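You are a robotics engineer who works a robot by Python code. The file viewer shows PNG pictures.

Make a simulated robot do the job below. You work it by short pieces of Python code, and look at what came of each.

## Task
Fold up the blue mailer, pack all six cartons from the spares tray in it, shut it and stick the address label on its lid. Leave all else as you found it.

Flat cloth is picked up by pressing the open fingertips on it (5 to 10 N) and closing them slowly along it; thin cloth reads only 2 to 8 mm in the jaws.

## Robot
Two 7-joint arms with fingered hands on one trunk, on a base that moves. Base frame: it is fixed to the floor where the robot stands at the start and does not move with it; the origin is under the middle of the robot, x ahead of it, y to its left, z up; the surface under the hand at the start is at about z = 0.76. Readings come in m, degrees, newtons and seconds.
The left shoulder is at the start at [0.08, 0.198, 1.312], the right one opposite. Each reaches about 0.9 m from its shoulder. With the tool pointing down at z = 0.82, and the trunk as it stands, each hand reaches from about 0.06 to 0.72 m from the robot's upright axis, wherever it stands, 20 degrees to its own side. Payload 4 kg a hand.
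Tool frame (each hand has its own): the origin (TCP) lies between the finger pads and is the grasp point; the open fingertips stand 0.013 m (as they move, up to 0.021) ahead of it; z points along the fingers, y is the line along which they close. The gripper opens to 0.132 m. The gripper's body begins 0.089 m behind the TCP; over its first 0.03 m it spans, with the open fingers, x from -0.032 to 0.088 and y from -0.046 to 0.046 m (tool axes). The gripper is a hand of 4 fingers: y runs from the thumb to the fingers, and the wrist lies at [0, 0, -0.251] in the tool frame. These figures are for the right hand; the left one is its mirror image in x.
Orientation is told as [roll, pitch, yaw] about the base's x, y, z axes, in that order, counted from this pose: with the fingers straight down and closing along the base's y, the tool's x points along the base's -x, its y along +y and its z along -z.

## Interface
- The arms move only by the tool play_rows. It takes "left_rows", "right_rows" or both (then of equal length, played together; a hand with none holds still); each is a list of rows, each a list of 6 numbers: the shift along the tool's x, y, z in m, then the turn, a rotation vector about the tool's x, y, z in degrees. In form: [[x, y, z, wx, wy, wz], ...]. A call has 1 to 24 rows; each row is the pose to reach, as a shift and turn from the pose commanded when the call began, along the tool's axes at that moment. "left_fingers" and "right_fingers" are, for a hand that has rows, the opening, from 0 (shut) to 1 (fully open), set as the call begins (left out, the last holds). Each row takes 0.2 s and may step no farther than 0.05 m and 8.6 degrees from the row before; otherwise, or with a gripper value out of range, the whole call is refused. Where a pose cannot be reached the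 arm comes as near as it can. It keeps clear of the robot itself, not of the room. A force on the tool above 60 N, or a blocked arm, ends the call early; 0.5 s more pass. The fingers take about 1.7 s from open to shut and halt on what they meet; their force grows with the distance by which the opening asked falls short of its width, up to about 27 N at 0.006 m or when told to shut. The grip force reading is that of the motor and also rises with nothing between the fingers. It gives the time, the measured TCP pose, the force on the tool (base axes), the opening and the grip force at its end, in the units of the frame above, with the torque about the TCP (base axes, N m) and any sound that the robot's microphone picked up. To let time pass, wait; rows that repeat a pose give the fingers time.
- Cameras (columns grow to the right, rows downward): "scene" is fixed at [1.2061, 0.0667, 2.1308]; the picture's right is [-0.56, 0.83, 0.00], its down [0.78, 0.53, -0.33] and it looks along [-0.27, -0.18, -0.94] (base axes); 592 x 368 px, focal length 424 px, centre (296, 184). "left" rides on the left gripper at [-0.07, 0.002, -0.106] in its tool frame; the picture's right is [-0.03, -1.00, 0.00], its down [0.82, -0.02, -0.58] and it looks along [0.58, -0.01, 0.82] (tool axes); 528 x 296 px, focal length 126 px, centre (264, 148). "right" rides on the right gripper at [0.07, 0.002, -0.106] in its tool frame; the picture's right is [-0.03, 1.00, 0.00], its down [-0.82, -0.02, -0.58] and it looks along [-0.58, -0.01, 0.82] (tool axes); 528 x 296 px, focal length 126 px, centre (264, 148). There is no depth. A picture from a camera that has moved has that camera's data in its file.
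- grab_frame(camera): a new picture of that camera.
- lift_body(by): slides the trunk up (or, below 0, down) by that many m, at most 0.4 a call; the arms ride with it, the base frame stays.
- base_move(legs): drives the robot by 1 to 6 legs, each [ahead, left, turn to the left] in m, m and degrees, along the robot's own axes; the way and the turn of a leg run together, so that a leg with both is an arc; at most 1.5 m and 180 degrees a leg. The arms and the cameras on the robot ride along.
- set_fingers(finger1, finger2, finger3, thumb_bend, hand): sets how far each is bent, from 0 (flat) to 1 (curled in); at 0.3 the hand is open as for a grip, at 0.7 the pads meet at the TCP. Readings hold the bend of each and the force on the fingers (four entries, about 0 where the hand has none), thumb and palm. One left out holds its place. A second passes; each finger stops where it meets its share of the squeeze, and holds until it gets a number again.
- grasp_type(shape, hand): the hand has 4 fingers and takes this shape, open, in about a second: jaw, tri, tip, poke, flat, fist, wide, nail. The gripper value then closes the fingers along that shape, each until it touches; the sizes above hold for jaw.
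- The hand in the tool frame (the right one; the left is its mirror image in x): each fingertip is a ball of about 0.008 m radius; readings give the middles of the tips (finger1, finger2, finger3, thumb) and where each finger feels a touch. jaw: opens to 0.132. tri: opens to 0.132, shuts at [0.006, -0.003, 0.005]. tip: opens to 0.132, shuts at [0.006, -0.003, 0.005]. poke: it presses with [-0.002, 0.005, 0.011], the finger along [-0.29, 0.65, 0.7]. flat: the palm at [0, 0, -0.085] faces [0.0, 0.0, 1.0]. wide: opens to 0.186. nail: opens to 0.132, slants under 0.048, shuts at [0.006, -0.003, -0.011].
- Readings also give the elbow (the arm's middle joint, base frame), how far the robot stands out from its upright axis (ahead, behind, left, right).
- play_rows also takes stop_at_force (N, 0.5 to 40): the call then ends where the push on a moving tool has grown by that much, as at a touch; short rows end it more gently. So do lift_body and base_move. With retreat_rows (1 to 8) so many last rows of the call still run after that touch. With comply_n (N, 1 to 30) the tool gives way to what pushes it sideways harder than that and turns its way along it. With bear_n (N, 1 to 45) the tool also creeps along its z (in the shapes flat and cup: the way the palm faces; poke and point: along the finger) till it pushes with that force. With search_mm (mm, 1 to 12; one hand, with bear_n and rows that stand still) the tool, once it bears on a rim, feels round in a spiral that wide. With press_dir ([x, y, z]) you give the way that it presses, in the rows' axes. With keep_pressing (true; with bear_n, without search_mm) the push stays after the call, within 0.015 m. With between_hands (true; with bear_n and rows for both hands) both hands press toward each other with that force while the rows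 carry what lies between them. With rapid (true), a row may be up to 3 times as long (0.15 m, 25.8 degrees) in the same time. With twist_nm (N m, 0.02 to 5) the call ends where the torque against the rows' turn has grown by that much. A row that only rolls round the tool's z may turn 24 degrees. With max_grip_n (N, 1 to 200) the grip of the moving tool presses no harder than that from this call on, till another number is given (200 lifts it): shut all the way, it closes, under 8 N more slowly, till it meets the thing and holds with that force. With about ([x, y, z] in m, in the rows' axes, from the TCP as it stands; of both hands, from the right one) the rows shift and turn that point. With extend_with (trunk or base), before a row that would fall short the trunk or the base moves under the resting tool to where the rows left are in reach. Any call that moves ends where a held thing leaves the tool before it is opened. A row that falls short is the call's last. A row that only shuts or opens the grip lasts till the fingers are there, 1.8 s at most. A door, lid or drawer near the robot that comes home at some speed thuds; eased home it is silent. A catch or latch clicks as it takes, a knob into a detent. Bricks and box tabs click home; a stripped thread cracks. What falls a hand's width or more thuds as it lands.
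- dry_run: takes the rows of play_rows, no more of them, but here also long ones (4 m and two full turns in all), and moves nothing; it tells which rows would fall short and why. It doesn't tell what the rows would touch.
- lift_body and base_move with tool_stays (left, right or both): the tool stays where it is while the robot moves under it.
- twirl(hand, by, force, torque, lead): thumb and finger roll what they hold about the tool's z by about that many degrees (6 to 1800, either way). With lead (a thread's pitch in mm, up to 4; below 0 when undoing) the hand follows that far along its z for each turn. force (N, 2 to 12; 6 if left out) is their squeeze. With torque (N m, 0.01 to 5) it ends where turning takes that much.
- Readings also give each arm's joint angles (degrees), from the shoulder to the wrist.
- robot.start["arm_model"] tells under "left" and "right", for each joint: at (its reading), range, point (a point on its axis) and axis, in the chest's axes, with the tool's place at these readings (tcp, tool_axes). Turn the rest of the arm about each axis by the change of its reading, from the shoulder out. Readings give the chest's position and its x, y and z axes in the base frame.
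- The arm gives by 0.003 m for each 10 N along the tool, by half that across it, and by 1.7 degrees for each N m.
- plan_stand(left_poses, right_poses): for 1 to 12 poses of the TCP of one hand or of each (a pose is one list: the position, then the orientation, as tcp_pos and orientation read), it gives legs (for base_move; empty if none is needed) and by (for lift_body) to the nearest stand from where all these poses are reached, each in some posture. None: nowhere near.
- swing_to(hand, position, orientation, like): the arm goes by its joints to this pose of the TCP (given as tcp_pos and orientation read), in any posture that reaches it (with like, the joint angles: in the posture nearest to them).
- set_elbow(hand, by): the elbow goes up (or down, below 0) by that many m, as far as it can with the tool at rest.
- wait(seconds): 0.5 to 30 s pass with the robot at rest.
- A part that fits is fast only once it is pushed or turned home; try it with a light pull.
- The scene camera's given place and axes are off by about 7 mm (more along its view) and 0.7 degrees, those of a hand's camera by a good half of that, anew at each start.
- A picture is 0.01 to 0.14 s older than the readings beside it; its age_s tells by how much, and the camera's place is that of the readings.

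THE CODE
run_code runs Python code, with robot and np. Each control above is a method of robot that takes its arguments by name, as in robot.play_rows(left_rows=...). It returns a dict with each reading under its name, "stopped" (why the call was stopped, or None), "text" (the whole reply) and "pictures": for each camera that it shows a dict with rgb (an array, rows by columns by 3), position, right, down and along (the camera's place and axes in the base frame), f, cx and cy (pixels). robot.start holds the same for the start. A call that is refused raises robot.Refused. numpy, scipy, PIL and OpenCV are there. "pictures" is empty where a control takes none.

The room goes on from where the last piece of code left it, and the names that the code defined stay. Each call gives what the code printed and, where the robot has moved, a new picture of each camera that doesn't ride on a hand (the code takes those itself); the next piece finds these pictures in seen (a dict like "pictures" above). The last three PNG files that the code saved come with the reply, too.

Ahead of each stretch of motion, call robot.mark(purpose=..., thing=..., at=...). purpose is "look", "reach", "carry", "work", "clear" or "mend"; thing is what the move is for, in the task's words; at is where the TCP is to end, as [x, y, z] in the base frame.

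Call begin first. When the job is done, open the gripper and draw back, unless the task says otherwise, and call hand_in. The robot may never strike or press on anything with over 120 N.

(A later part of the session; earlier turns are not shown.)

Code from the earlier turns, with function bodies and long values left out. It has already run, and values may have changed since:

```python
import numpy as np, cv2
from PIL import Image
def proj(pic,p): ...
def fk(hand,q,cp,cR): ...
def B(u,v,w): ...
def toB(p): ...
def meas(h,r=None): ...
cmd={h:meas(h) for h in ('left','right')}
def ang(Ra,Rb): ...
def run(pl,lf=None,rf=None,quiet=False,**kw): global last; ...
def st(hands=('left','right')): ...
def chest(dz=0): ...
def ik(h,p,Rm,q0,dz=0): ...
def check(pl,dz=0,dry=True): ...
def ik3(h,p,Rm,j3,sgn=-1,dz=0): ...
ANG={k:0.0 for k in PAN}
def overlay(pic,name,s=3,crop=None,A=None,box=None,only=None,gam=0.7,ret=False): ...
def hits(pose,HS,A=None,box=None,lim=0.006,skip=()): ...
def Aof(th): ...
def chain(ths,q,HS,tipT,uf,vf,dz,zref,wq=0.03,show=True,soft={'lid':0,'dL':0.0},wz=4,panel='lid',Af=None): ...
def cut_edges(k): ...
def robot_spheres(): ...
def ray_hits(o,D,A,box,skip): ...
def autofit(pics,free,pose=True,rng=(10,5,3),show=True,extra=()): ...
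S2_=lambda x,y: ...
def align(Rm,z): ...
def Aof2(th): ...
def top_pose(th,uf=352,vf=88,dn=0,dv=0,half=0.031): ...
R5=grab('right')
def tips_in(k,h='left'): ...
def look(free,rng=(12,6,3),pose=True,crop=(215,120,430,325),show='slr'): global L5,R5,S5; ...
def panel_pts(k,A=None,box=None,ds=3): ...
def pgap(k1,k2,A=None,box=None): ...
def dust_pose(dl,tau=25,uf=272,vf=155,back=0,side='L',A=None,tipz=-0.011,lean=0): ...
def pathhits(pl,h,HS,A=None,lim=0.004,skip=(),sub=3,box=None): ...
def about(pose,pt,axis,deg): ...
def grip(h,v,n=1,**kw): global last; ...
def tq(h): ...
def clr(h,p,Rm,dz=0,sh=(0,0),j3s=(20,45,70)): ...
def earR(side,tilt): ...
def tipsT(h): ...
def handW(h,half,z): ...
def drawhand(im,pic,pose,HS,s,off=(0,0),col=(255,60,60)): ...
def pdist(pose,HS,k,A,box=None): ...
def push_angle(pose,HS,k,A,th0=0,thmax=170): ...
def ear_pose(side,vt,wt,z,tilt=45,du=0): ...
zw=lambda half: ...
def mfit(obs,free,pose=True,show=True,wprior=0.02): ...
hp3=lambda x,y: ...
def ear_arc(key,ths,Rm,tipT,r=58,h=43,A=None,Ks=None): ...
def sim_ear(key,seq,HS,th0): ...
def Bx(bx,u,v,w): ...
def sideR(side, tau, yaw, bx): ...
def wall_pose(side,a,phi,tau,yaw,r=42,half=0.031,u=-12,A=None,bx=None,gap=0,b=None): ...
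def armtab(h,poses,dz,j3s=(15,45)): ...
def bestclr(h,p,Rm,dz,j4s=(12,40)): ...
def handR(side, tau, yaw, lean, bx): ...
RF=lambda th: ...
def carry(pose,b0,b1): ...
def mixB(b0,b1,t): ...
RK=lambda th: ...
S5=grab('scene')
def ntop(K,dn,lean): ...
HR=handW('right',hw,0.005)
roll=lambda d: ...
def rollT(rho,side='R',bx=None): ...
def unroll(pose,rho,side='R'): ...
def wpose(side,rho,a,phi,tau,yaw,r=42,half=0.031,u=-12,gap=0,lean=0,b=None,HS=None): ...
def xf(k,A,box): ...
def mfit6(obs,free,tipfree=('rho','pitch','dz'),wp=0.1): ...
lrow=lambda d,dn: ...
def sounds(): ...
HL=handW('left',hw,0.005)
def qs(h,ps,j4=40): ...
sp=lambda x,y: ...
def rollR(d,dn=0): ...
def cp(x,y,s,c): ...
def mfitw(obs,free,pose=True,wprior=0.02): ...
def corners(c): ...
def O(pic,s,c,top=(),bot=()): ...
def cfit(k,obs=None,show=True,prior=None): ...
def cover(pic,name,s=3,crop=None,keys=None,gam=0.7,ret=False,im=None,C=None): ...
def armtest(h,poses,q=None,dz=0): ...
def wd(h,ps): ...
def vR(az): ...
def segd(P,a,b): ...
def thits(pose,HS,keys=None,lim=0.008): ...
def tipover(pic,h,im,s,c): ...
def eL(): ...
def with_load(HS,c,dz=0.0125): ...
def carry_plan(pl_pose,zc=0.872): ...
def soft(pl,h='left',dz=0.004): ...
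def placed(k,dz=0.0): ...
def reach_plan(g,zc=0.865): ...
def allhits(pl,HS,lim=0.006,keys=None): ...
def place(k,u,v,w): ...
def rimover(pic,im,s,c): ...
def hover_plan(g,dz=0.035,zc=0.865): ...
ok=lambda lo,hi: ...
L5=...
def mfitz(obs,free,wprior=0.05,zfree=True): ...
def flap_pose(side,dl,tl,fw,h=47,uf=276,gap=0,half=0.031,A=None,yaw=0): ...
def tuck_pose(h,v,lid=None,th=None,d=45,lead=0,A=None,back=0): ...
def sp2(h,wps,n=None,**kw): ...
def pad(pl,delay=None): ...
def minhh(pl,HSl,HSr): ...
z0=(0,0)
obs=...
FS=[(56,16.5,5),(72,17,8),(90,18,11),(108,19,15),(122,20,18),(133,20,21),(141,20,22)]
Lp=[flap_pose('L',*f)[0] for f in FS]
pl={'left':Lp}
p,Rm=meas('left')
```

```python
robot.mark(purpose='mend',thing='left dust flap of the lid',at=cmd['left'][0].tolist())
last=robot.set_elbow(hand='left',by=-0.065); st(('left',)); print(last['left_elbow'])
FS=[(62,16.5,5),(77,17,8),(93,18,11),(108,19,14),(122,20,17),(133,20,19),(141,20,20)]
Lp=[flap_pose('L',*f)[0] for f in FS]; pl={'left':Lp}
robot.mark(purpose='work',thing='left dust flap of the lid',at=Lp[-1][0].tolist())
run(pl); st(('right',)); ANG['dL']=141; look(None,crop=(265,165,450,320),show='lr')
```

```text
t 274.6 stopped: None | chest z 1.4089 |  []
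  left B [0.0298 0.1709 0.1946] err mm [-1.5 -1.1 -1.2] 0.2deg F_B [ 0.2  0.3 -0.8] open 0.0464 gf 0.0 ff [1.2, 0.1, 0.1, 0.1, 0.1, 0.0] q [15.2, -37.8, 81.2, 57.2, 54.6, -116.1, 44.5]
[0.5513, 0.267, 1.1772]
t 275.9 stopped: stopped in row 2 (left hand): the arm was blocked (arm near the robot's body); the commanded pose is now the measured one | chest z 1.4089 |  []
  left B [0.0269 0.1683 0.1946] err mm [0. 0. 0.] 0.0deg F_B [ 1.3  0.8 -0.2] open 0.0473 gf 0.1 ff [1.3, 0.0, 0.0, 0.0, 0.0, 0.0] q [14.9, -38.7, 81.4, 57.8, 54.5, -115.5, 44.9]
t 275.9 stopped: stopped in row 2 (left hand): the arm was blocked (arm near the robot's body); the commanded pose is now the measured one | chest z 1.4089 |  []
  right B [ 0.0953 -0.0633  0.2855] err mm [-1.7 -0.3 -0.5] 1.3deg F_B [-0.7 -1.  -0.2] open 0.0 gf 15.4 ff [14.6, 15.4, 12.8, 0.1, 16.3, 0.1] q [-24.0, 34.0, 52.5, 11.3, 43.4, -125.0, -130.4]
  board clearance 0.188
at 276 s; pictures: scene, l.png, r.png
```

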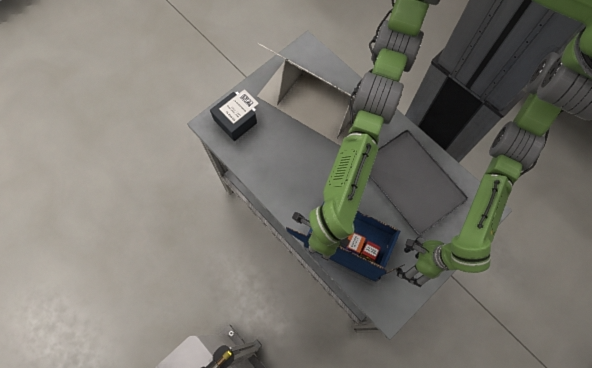

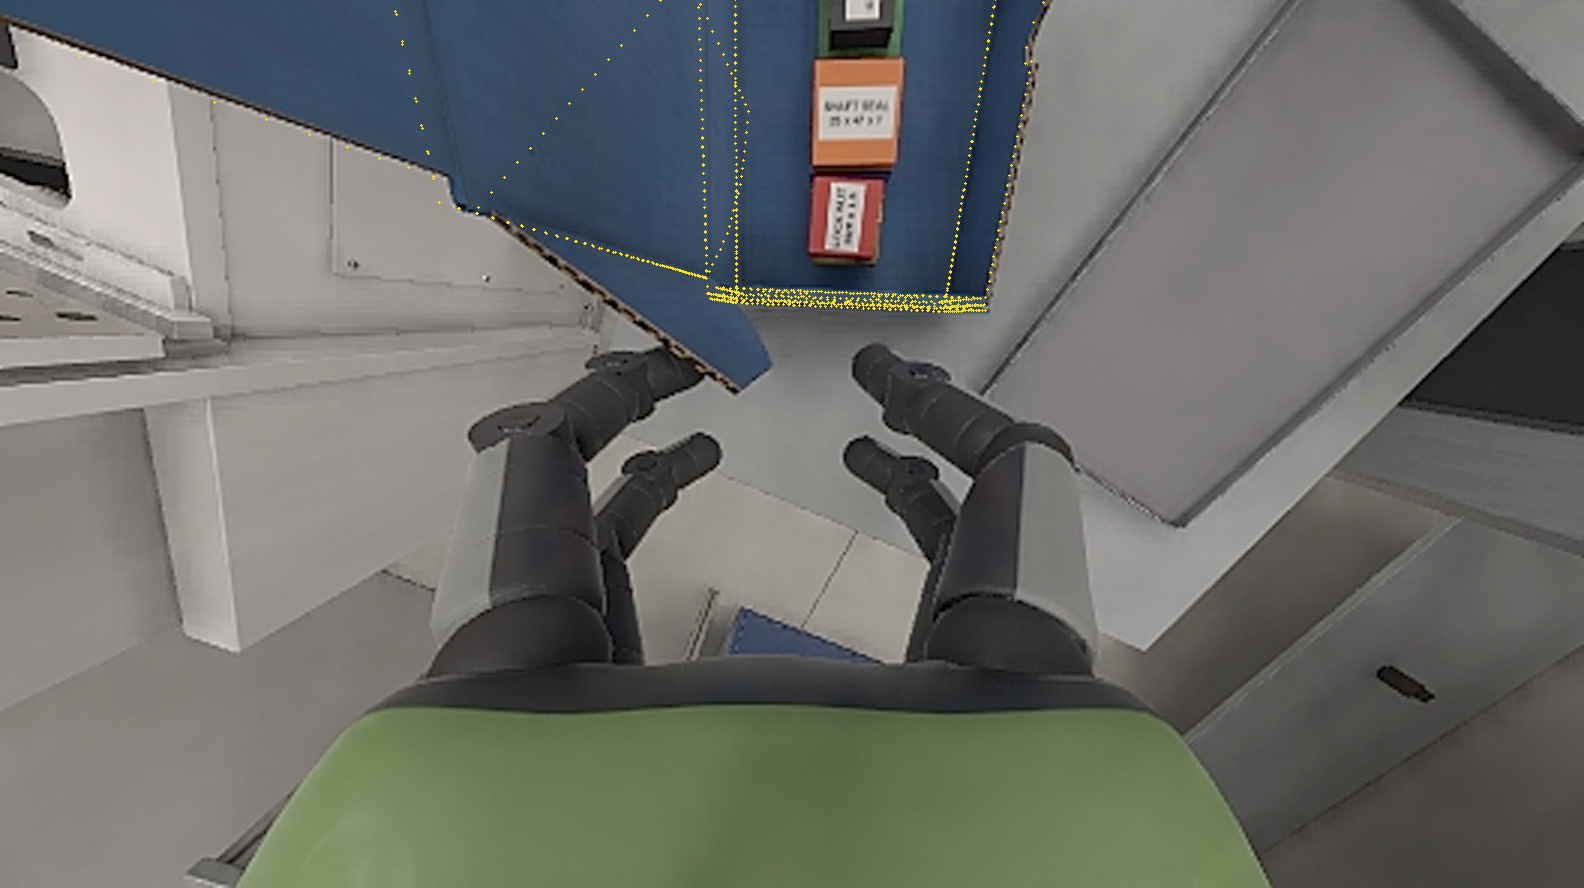

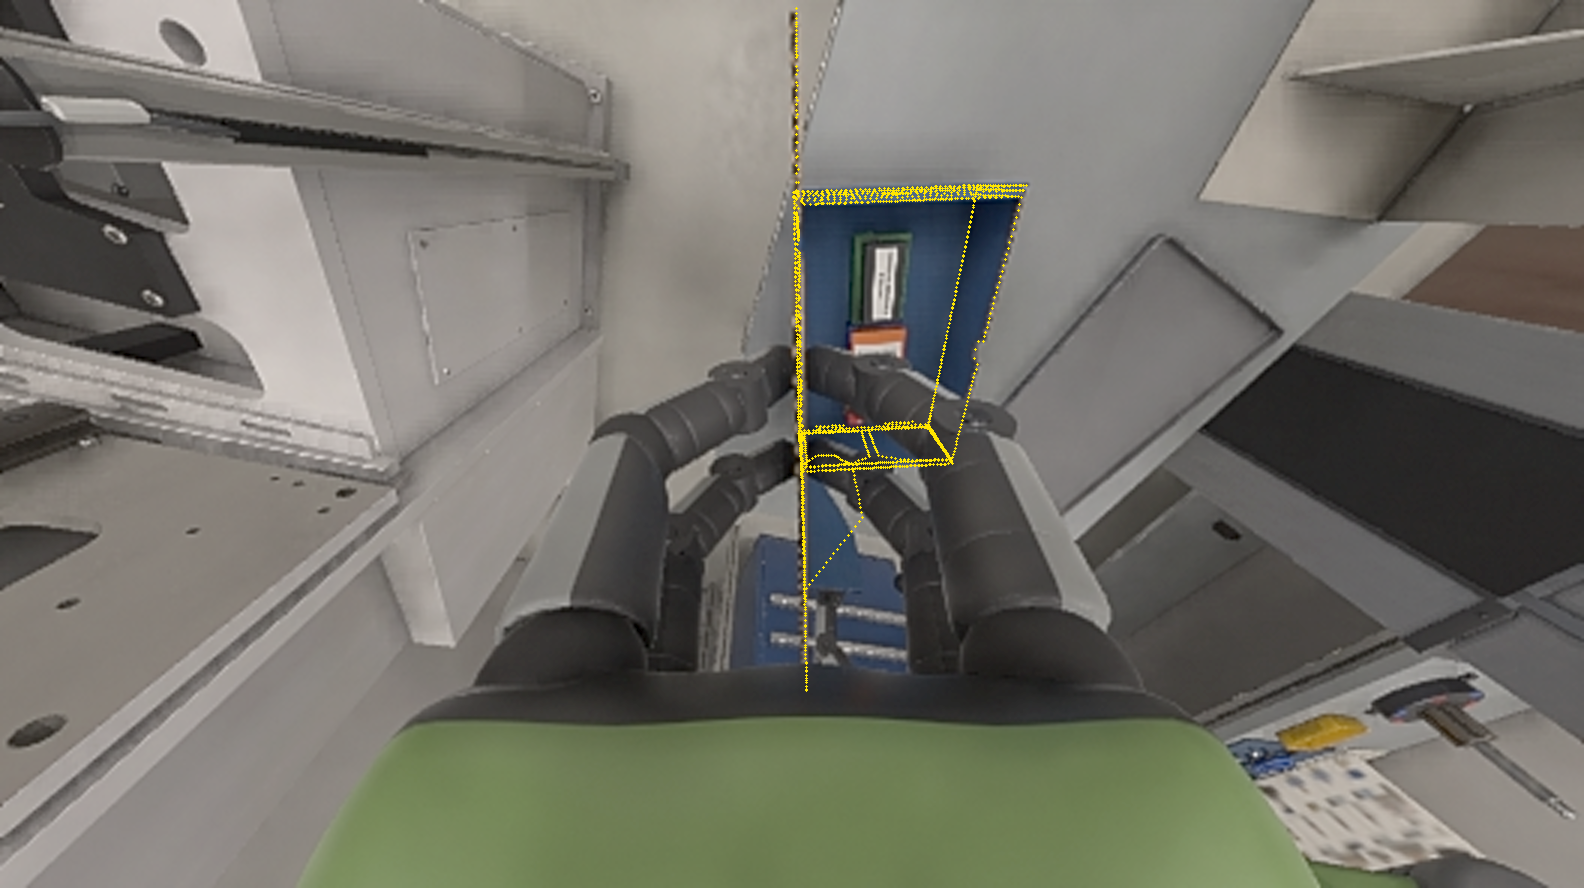

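```python
pts=fk('left',last['left_joint angles'],*chest())[0]
im=cv2.resize(np.ascontiguousarray(S5['rgb'][0:320,380:592]),None,fx=4,fy=4,interpolation=cv2.INTER_CUBIC); im=(255*(im/255.)**0.7).astype(np.uint8)
for i,(x,y) in enumerate((proj(S5,pts)-[380,0])*4): cv2.circle(im,(int(x),int(y)),5,(255,0,0),-1); cv2.putText(im,str(i),(int(x)+6,int(y)),0,0.7,(255,0,0),2)
Image.fromarray(im).save('a.png'); print(last['text'])
```

```text
time_s: 275.9
left_tcp_pos: [0.8866, 0.2185, 0.9561]
left_orientation: [4.6, -16.5, -82.8]
left_wrist_force: [1.2, 1.0, -0.2]
left_ft_torque: [-0.01, 0.03, 0.03]
left_opening: 0.0473
left_grasp_force: 0.1
left_shape: wide
left_bend: [0.56, 0.56, 0.56, 0.56]
left_finger forces: [1.3, 0.0, 0.0, 0.0, 0.0, 0.0]
left_fingertips: [[-0.0186, 0.0325, 0.0051], [0.0186, 0.0309, 0.0051], [0.0182, -0.0326, 0.0047], [-0.0187, -0.031, 0.0056]]
left_touch: [[-0.0227, 0.0283, 0.0061], -, -, -]
left_joint angles: [14.9, -38.7, 81.4, 57.8, 54.5, -115.5, 44.9]
left_elbow: [0.5458, 0.2684, 1.1789]
right_tcp_pos: [0.9839, -0.0025, 1.047]
right_orientation: [2.7, 0.6, 96.6]
right_wrist_force: [-0.6, -1.1, -0.2]
right_ft_torque: [-0.03, 0.0, 0.1]
right_opening: 0.0
right_grasp_force: 15.4
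right_shape: jaw
right_bend: [0.7, 0.7, 0.71, 0.7]
right_finger forces: [14.6, 15.4, 12.8, 0.1, 16.3, 0.1]
right_fingertips: [[0.0181, 0.0074, 0.0045], [-0.0181, 0.0081, 0.0032], [-0.0178, -0.0055, 0.0042], [0.019, -0.0043, 0.0054]]
right_touch: [[0.0179, 0.0022, 0.0048], [-0.0176, 0.0028, 0.0053], [-0.0182, -0.0004, 0.0037], [0.0186, -0.001, 0.0054]]
right_joint angles: [-24.0, 34.0, 52.5, 11.3, 43.4, -125.0, -130.4]
right_elbow: [0.6903, -0.0648, 1.2955]
left joints allow a turn about the tool's z of: [240.0, -30.0]
trunk travel left (down, up): [-0.817, 0.023]
robot x, y, heading: [0.3941, 0.0876, -11.5]
stands out: [0.664, 0.275, 0.348, 0.286]
chest position: [0.3993, 0.089, 1.4089]
chest axes: [[0.9796, -0.2007, -0.0028], [0.2007, 0.9796, -0.0012], [0.003, 0.0006, 1.0]]
stops so far: 3
stopped in row 2 (left hand): the arm was blocked (arm near the robot's body); the commanded pose is now the measured one
at 276 s; pictures: a.png
```

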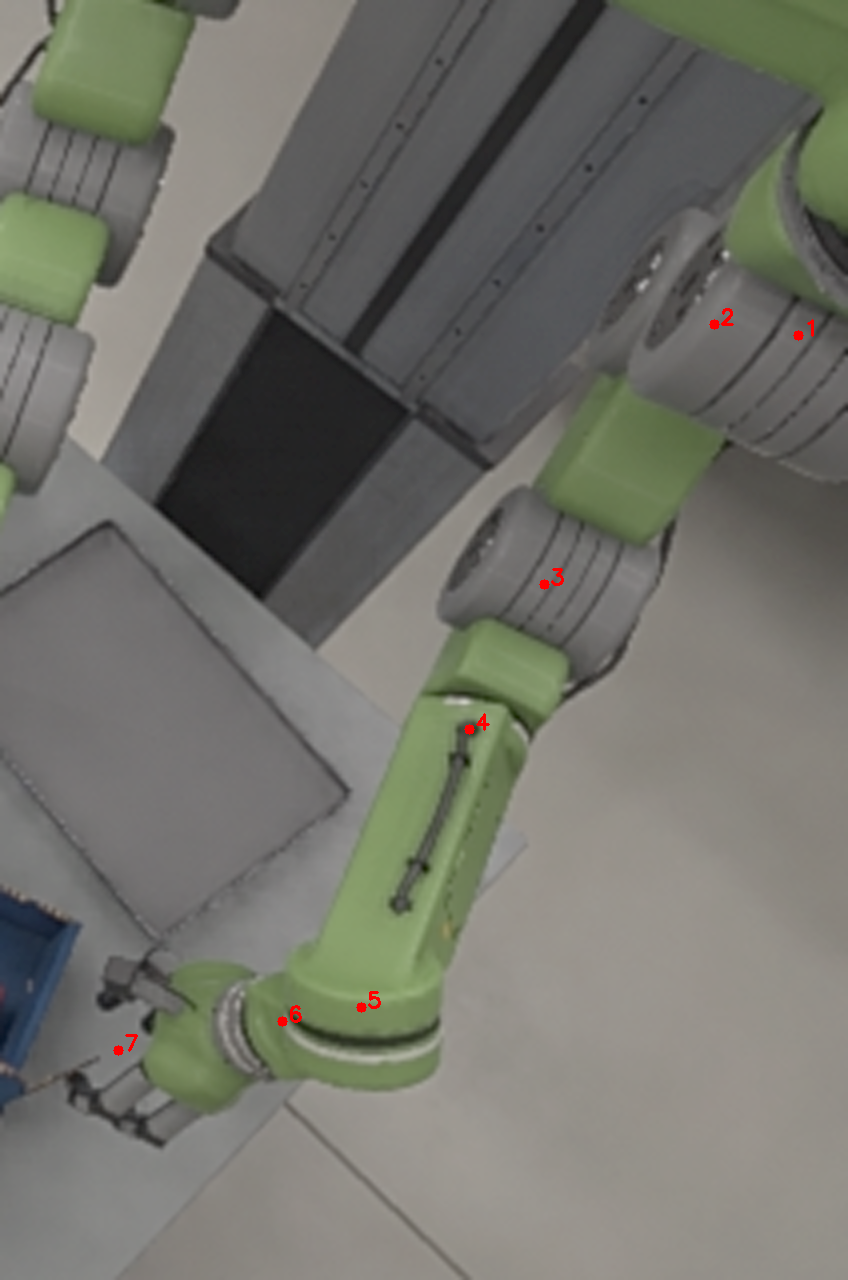

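```python
def trunkgap(q):
    j1,j2=np.radians(q[0]),np.radians(q[1]); return 0.198+0.168*np.sin(j2)*np.sin(j1)-0.06*np.cos(j1)-0.06*abs(np.sin(j1))
print('blocked at',trunkgap([15.9,-36]),trunkgap([15.2,-37.7]),trunkgap([14.9,-38.7]))
FS=[(56,10.5,2),(70,8,2),(86,9,5),(102,11,9),(117,14,13),(130,17,16),(141,18,19)]
Lp=[flap_pose('L',*f)[0] for f in FS]
for f,ps in zip(FS,Lp):
    q,_=ik3('left',*ps,80); print(f,q.round(0),round(trunkgap(q),4),{k:float(v) for k,v in hits(ps,HL,flap_pose('L',*f)[1],lim=0.003).items()})
pl={'left':Lp}; print([round(ang(a[1],b[1]),1) for a,b in zip([cmd['left']]+Lp,Lp)])
```

```text
blocked at 0.0968050646413687 0.09743124985286508 0.0975800420267641
(56, 10.5, 2) [  11.  -35.   80.   56.   52. -122.   52.] 0.1101 {'dL/f1.d': 2.7, 'dL/f1.tip': -0.5}
(70, 8, 2) [   7.  -35.   80.   58.   50. -123.   55.] 0.1183 {'dL/f1.d': 1.6, 'dL/f1.tip': -0.5}
(86, 9, 5) [   5.  -40.   80.   62.   47. -117.   54.] 0.1227 {'dL/f1.m': 2.0, 'dL/f1.d': 0.7, 'dL/f1.tip': -0.5}
(102, 11, 9) [   4.  -44.   80.   66.   43. -109.   52.] 0.1272 {'dL/f1.m': 1.1, 'dL/f1.d': 0.3, 'dL/f1.tip': -0.5}
(117, 14, 13) [   3.  -48.   80.   68.   40. -100.   49.] 0.1299 {'dL/f1.m': 1.1, 'dL/f1.d': 0.3, 'dL/f1.tip': -0.5}
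(130, 17, 16) [  2. -50.  80.  68.  39. -93.  46.] 0.1311 {'dL/f1.m': 1.3, 'dL/f1.d': 0.4, 'dL/f1.tip': -0.5}
(141, 18, 19) [  1. -51.  80.  68.  36. -87.  46.] 0.1359 {'dL/f1.m': 1.2, 'dL/f1.d': 0.3, 'dL/f1.tip': -0.5}
[np.float64(6.5), np.float64(2.5), np.float64(3.2), np.float64(4.5), np.float64(5.0), np.float64(4.2), np.float64(3.2)]
at 276 s; pictures: none, as the robot has not moved
```

```python
robot.mark(purpose='work',thing='left dust flap of the lid',at=Lp[-1][0].tolist())
run(pl); st(('right',)); ANG['dL']=141; look(None,crop=(265,165,450,320),show='lr')
```

```text
t 277.8 stopped: None | chest z 1.4088 |  []
  left B [0.0183 0.0991 0.1849] err mm [-3.1 -0.9 -0.8] 0.3deg F_B [-1.8  3.1  0.1] open 0.0452 gf 0.1 ff [3.3, 0.0, 0.1, 0.0, 0.1, 0.0] q [0.5, -48.5, 74.0, 73.9, 36.7, -89.6, 47.3]
t 277.8 stopped: None | chest z 1.4088 |  []
  right B [ 0.0945 -0.0647  0.2843] err mm [-2.5 -1.7 -1.7] 1.4deg F_B [ 0.9 -3.5 -0.6] open 0.0 gf 16.0 ff [14.1, 14.5, 12.5, 0.0, 17.3, 0.1] q [-23.9, 34.0, 52.4, 11.4, 43.3, -125.0, -130.5]
  board clearance 0.188
at 278 s; pictures: scene, l.png, r.png
```

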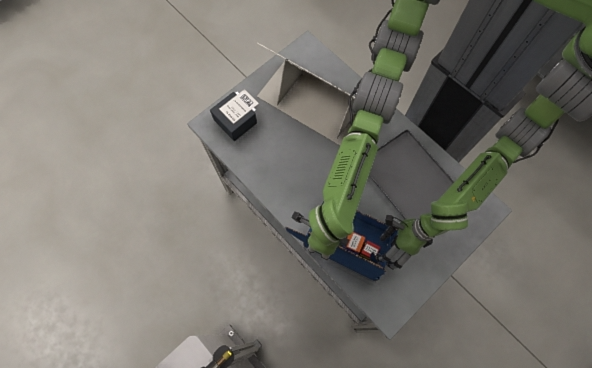

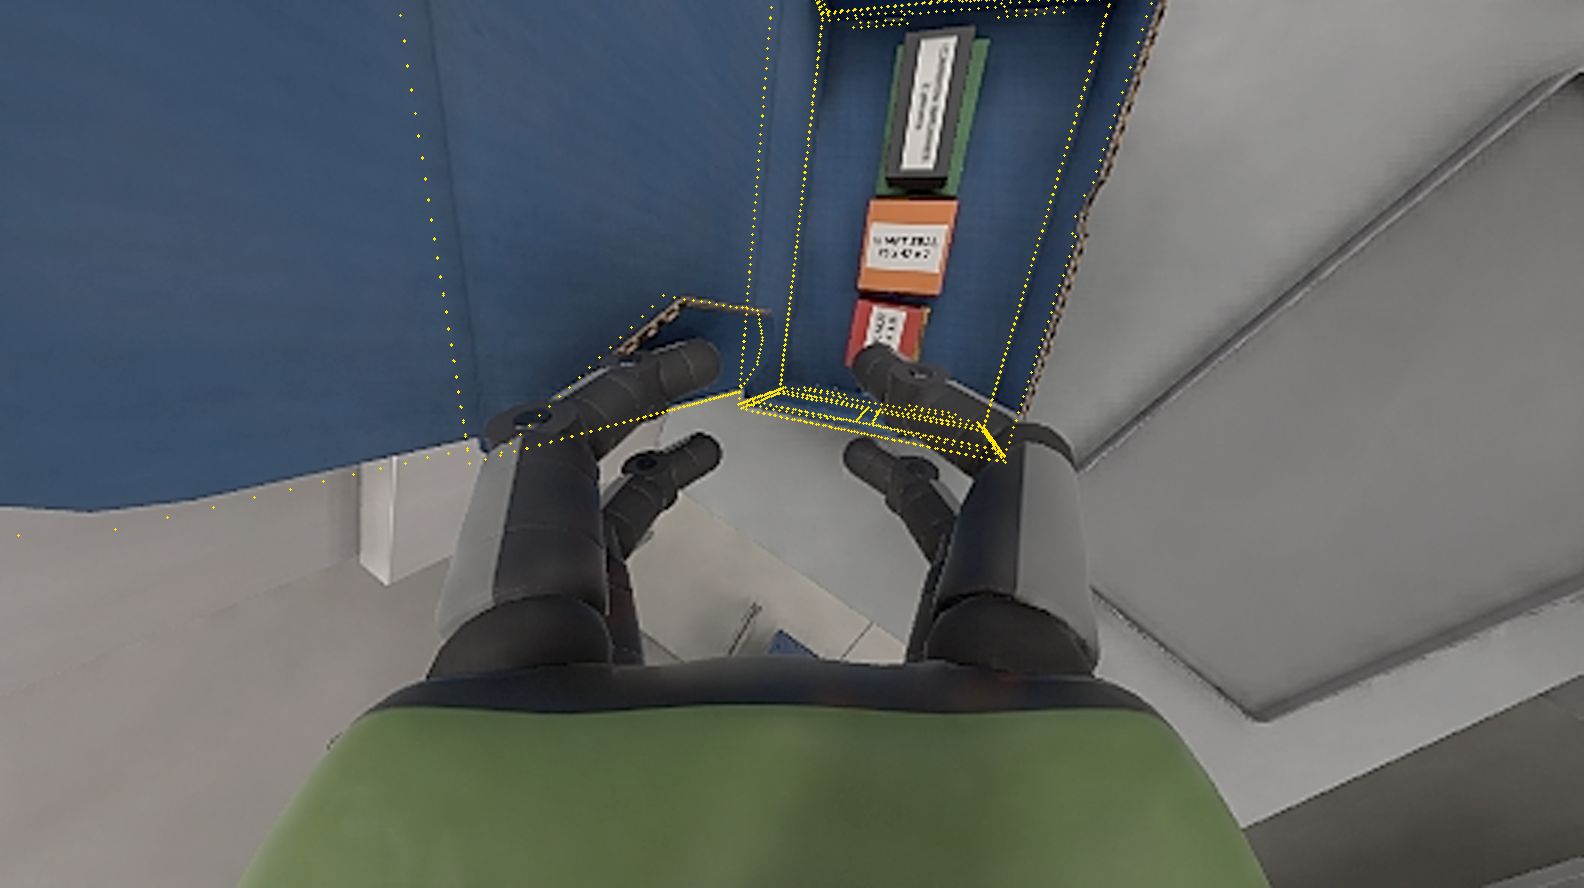

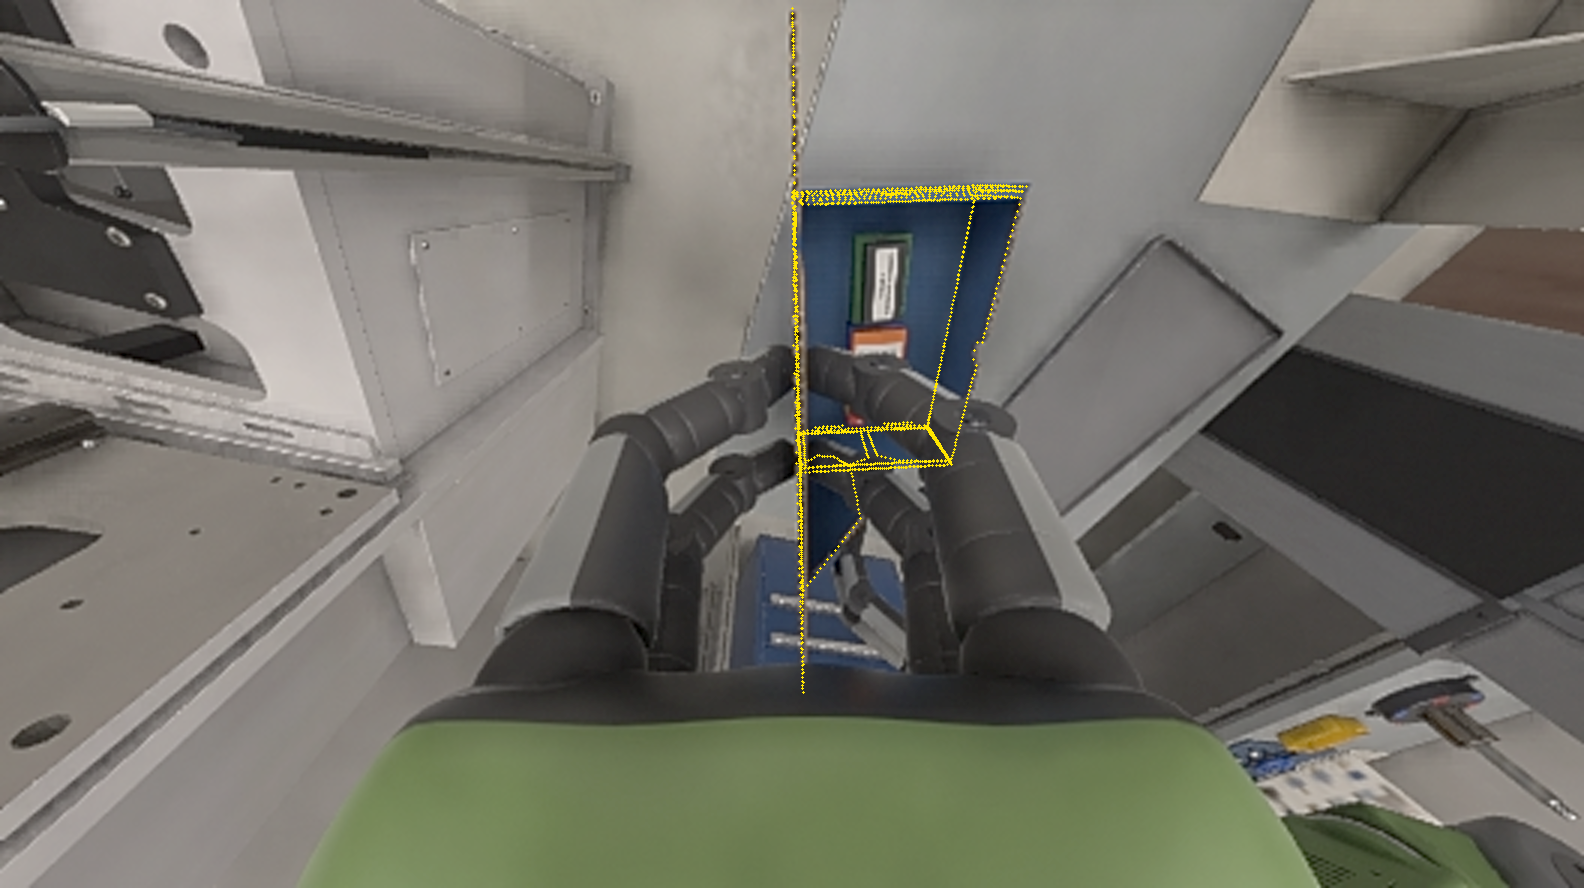

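```python
FS=[(128,16,15),(108,12,10),(88,9,5),(74,8,2)]
Lp=[flap_pose('L',*f,gap=g)[0] for f,g in zip(FS,(0,0,1,4))]
robot.mark(purpose='clear',thing='left dust flap of the lid',at=Lp[-1][0].tolist())
run({'left':Lp}); ANG['dL']=90; look(None,crop=(265,165,450,320),show='lr')
```

```text
t 279.2 stopped: None | chest z 1.4089 |  []
  left B [0.0175 0.1594 0.1976] err mm [-0.3 -0.4 -0.3] 0.3deg F_B [-0.4  0.5 -0.1] open 0.0468 gf 0.0 ff [0.0, 0.0, 0.0, 0.0, 0.0, 0.1] q [7.8, -38.1, 84.6, 54.5, 48.6, -120.2, 53.2]
at 279 s; pictures: scene, l.png, r.png
```

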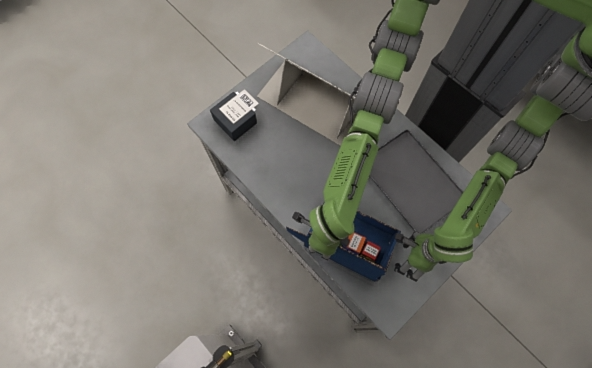

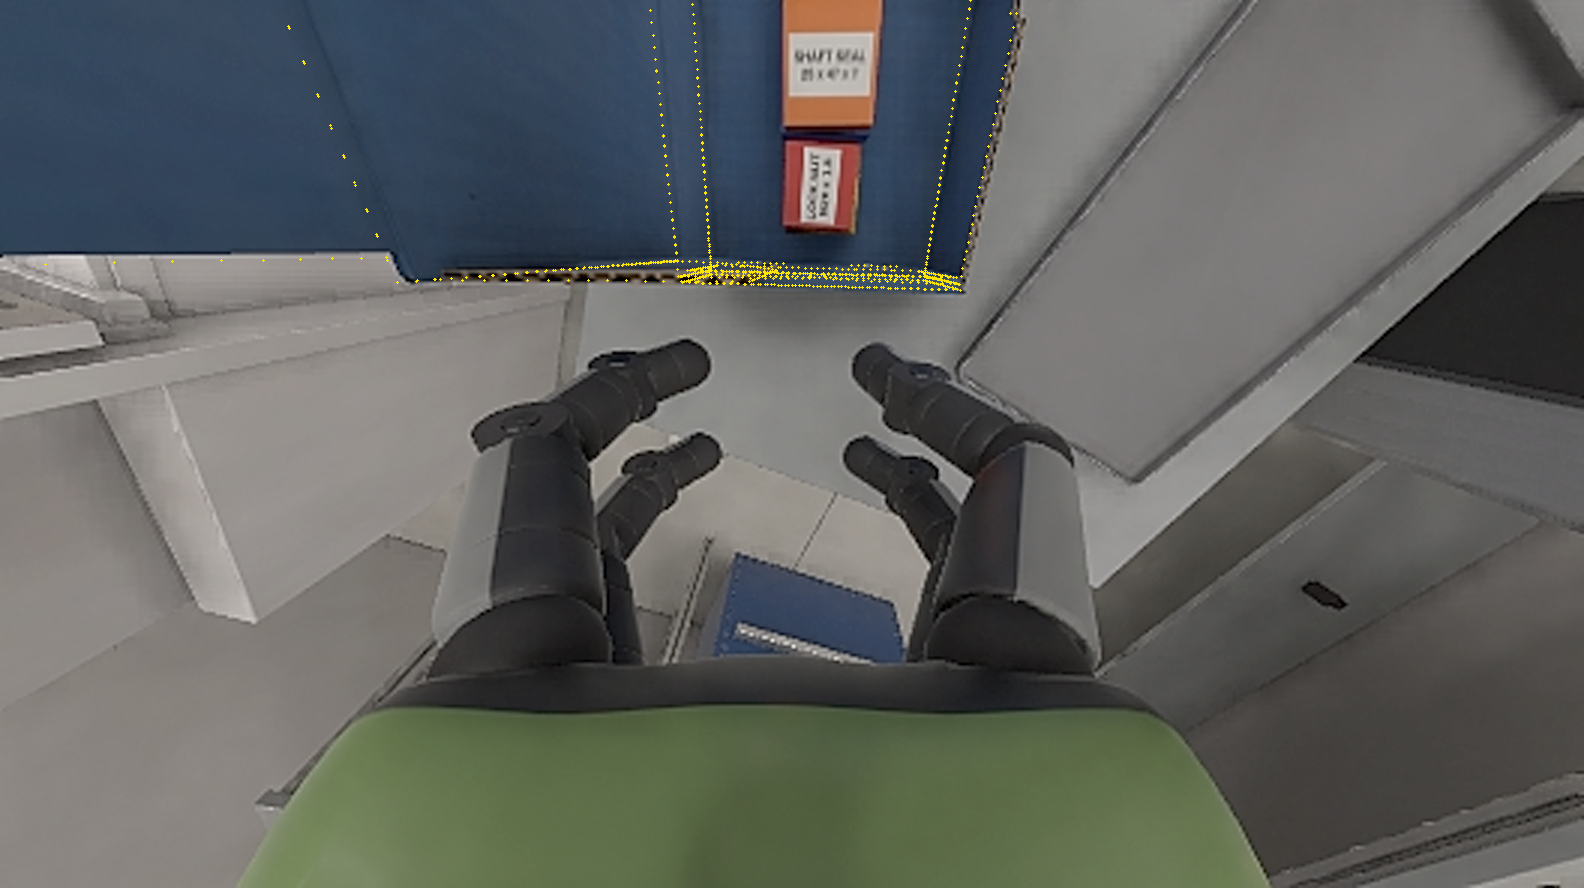

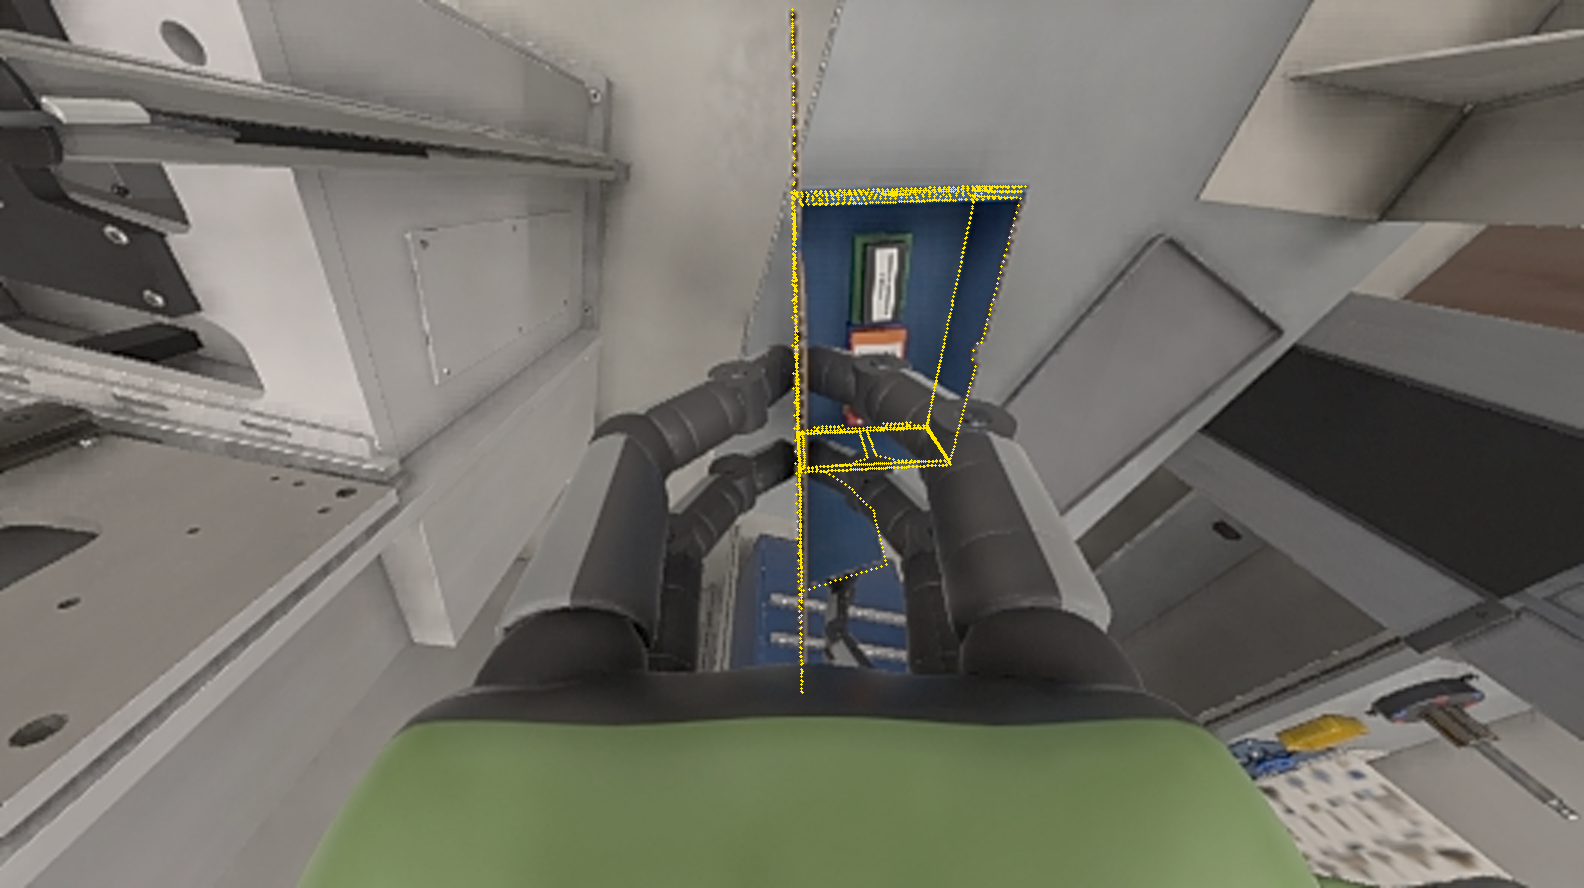

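```python
a=overlay(L5,None,8,(120,75,330,110),only=['dL','lid','BL'],ret=True,gam=0.55); b=overlay(L5,None,8,(120,75,330,110),only=[],ret=True,gam=0.55)
ANG['dL']=86; c_=overlay(L5,None,8,(120,75,330,110),only=['dL'],ret=True,gam=0.55); ANG['dL']=90
Image.fromarray(np.vstack([a,b,c_])[:,:1560]).save('a.png'); print(toB(L5['position']))
```

```text
[0.0102 0.1065 0.3165]
at 279 s; pictures: a.png
```

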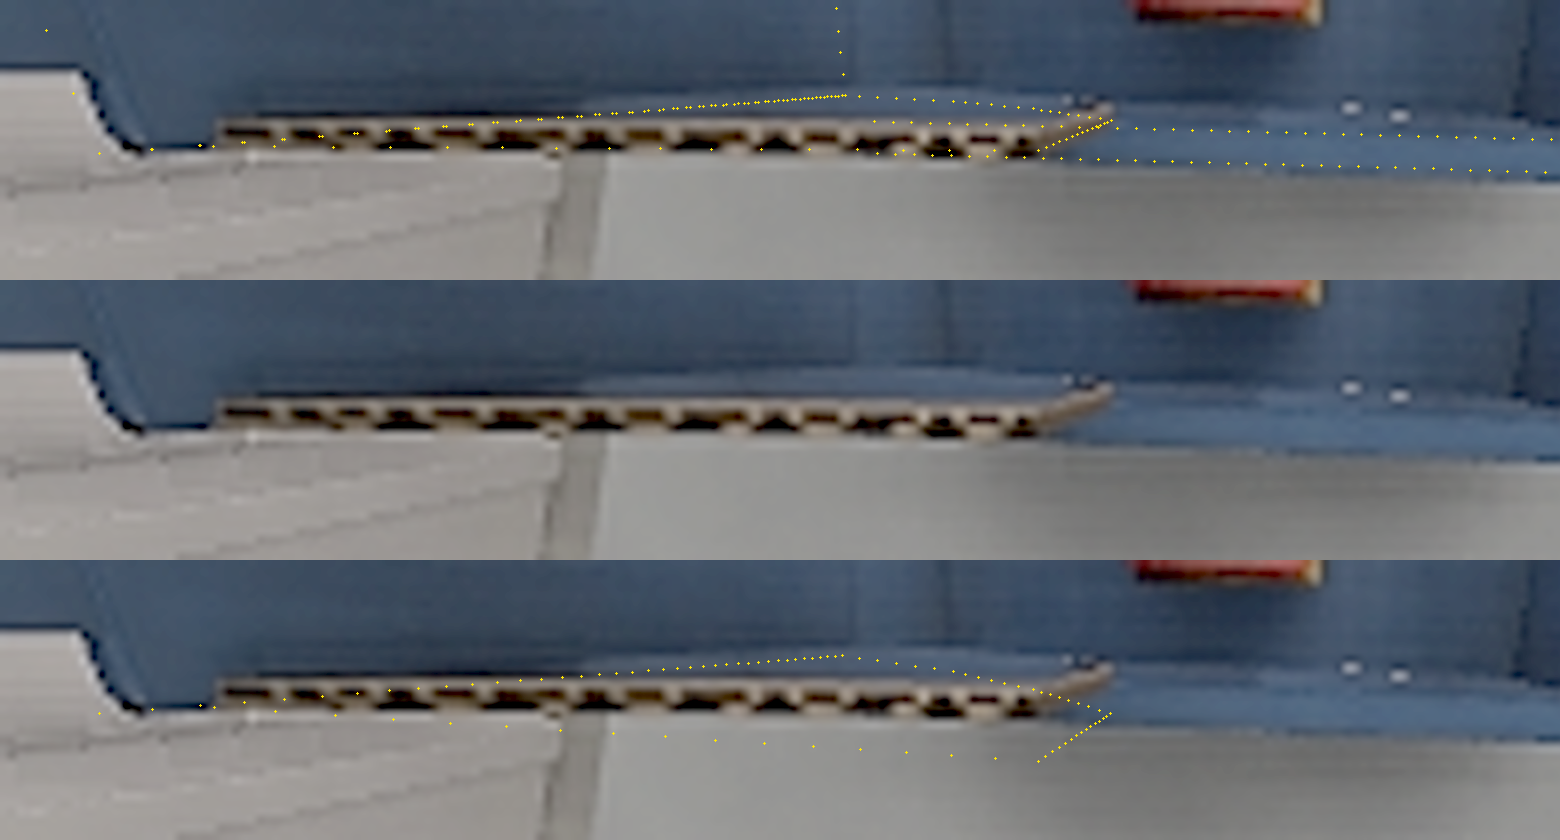

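```python
ANG['dL']=89.7
def tg(pl,h='left'):
    q=np.array(last[h+'_joint angles']); out=[]
    for ps in pl[h]:
        q,ep,er=ik(h,*ps,q); out.append(trunkgap([q[0],q[1]-6]) if q[0]>0 else 0.14)
    return round(min(out),3)
tL,_=tuck_pose('left',20); f0,_=flap_pose('R',0,14,0,gap=10)
Lp=sp2('left',[(cmd['left'][0]+B(0.015,0.004,0.06)-B(0,0,0),cmd['left'][1]),(tuck_pose('left',165,back=6)[0][0],tL[1]),(tuck_pose('left',110,back=3)[0][0],tL[1]),tL],blend=0.025,step=0.038)
Rq=sp2('right',[(tuck_pose('right',-150,back=2)[0][0],cmd['right'][1]),(f0[0]+[0,0,0.06],f0[1]),f0],blend=0.02,step=0.038)
pl=pad({'left':Lp,'right':Rq},{'right':3}); check(pl); print(tg(pl))
print(pathhits(pl,'left',HL,lim=0.012),pathhits(pl,'right',HR,lim=0.012),minhh(pl,HL,HR))
```

```text
left 10 rows; ik err [0.003 0.002 0.332] q end [ -10.   12.   73.   18.   52. -135.   79.]
right 10 rows; ik err [0.002 0.001 0.183] q end [  -5.   30.   41.   18.   50. -112. -157.]
every row is in reach
left fingertips at the last pose, as now bent (base frame): [[1.006, 0.065, 1.041], [1.002, 0.101, 1.041], [0.939, 0.093, 1.044], [0.945, 0.057, 1.044]]
right fingertips at the last pose, as now bent (base frame): [[0.977, -0.139, 0.946], [0.972, -0.104, 0.956], [0.985, -0.102, 0.956], [0.989, -0.138, 0.946]]
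0.114
{} {'dR/f3.tip': (9.3, 8)} (np.float64(93.3), np.str_('cam'), np.str_('cube'))
at 279 s; pictures: scene
```

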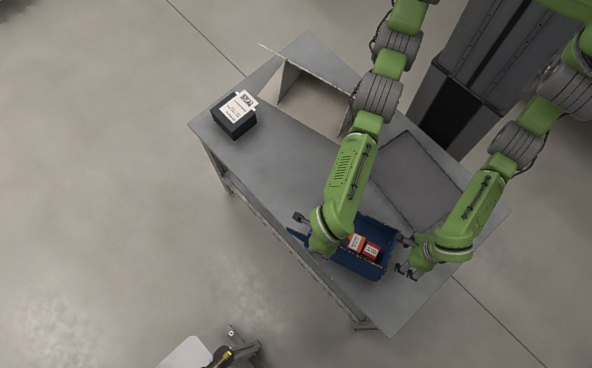

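```python
pl=pad({'left':Lp,'right':Rq},{'right':4,'left':0})
print(minhh(pl,HL,HR))
robot.mark(purpose='reach',thing='right dust flap of the lid',at=f0[0].tolist())
run(pl,rf=0.046/0.132); look(None,crop=(265,165,450,320),show='lr')
```

```text
(np.float64(68.2), np.str_('cam'), np.str_('cube'))
t 282.6 stopped: None | chest z 1.4081 |  []
  left B [0.0949 0.0189 0.2846] err mm [-1.8 -1.1 -1.5] 0.4deg F_B [0.  0.2 0. ] open 0.0464 gf 0.1 ff [0.1, 0.1, 0.0, 0.0, 0.0, 0.0] q [-9.9, 10.3, 77.0, 14.9, 50.0, -132.3, 77.7]
  right B [ 0.0778 -0.1803  0.195 ] err mm [-1.7 -0.1  1.3] 1.1deg F_B [-0.7 -0.1 -0.4] open 0.0458 gf 0.2 ff [0.1, 0.0, 0.0, 0.0, 0.1, 0.0] q [-5.7, 28.9, 42.5, 18.1, 50.4, -113.6, -156.4]
  board clearance 0.182
at 283 s; pictures: scene, l.png, r.png
```

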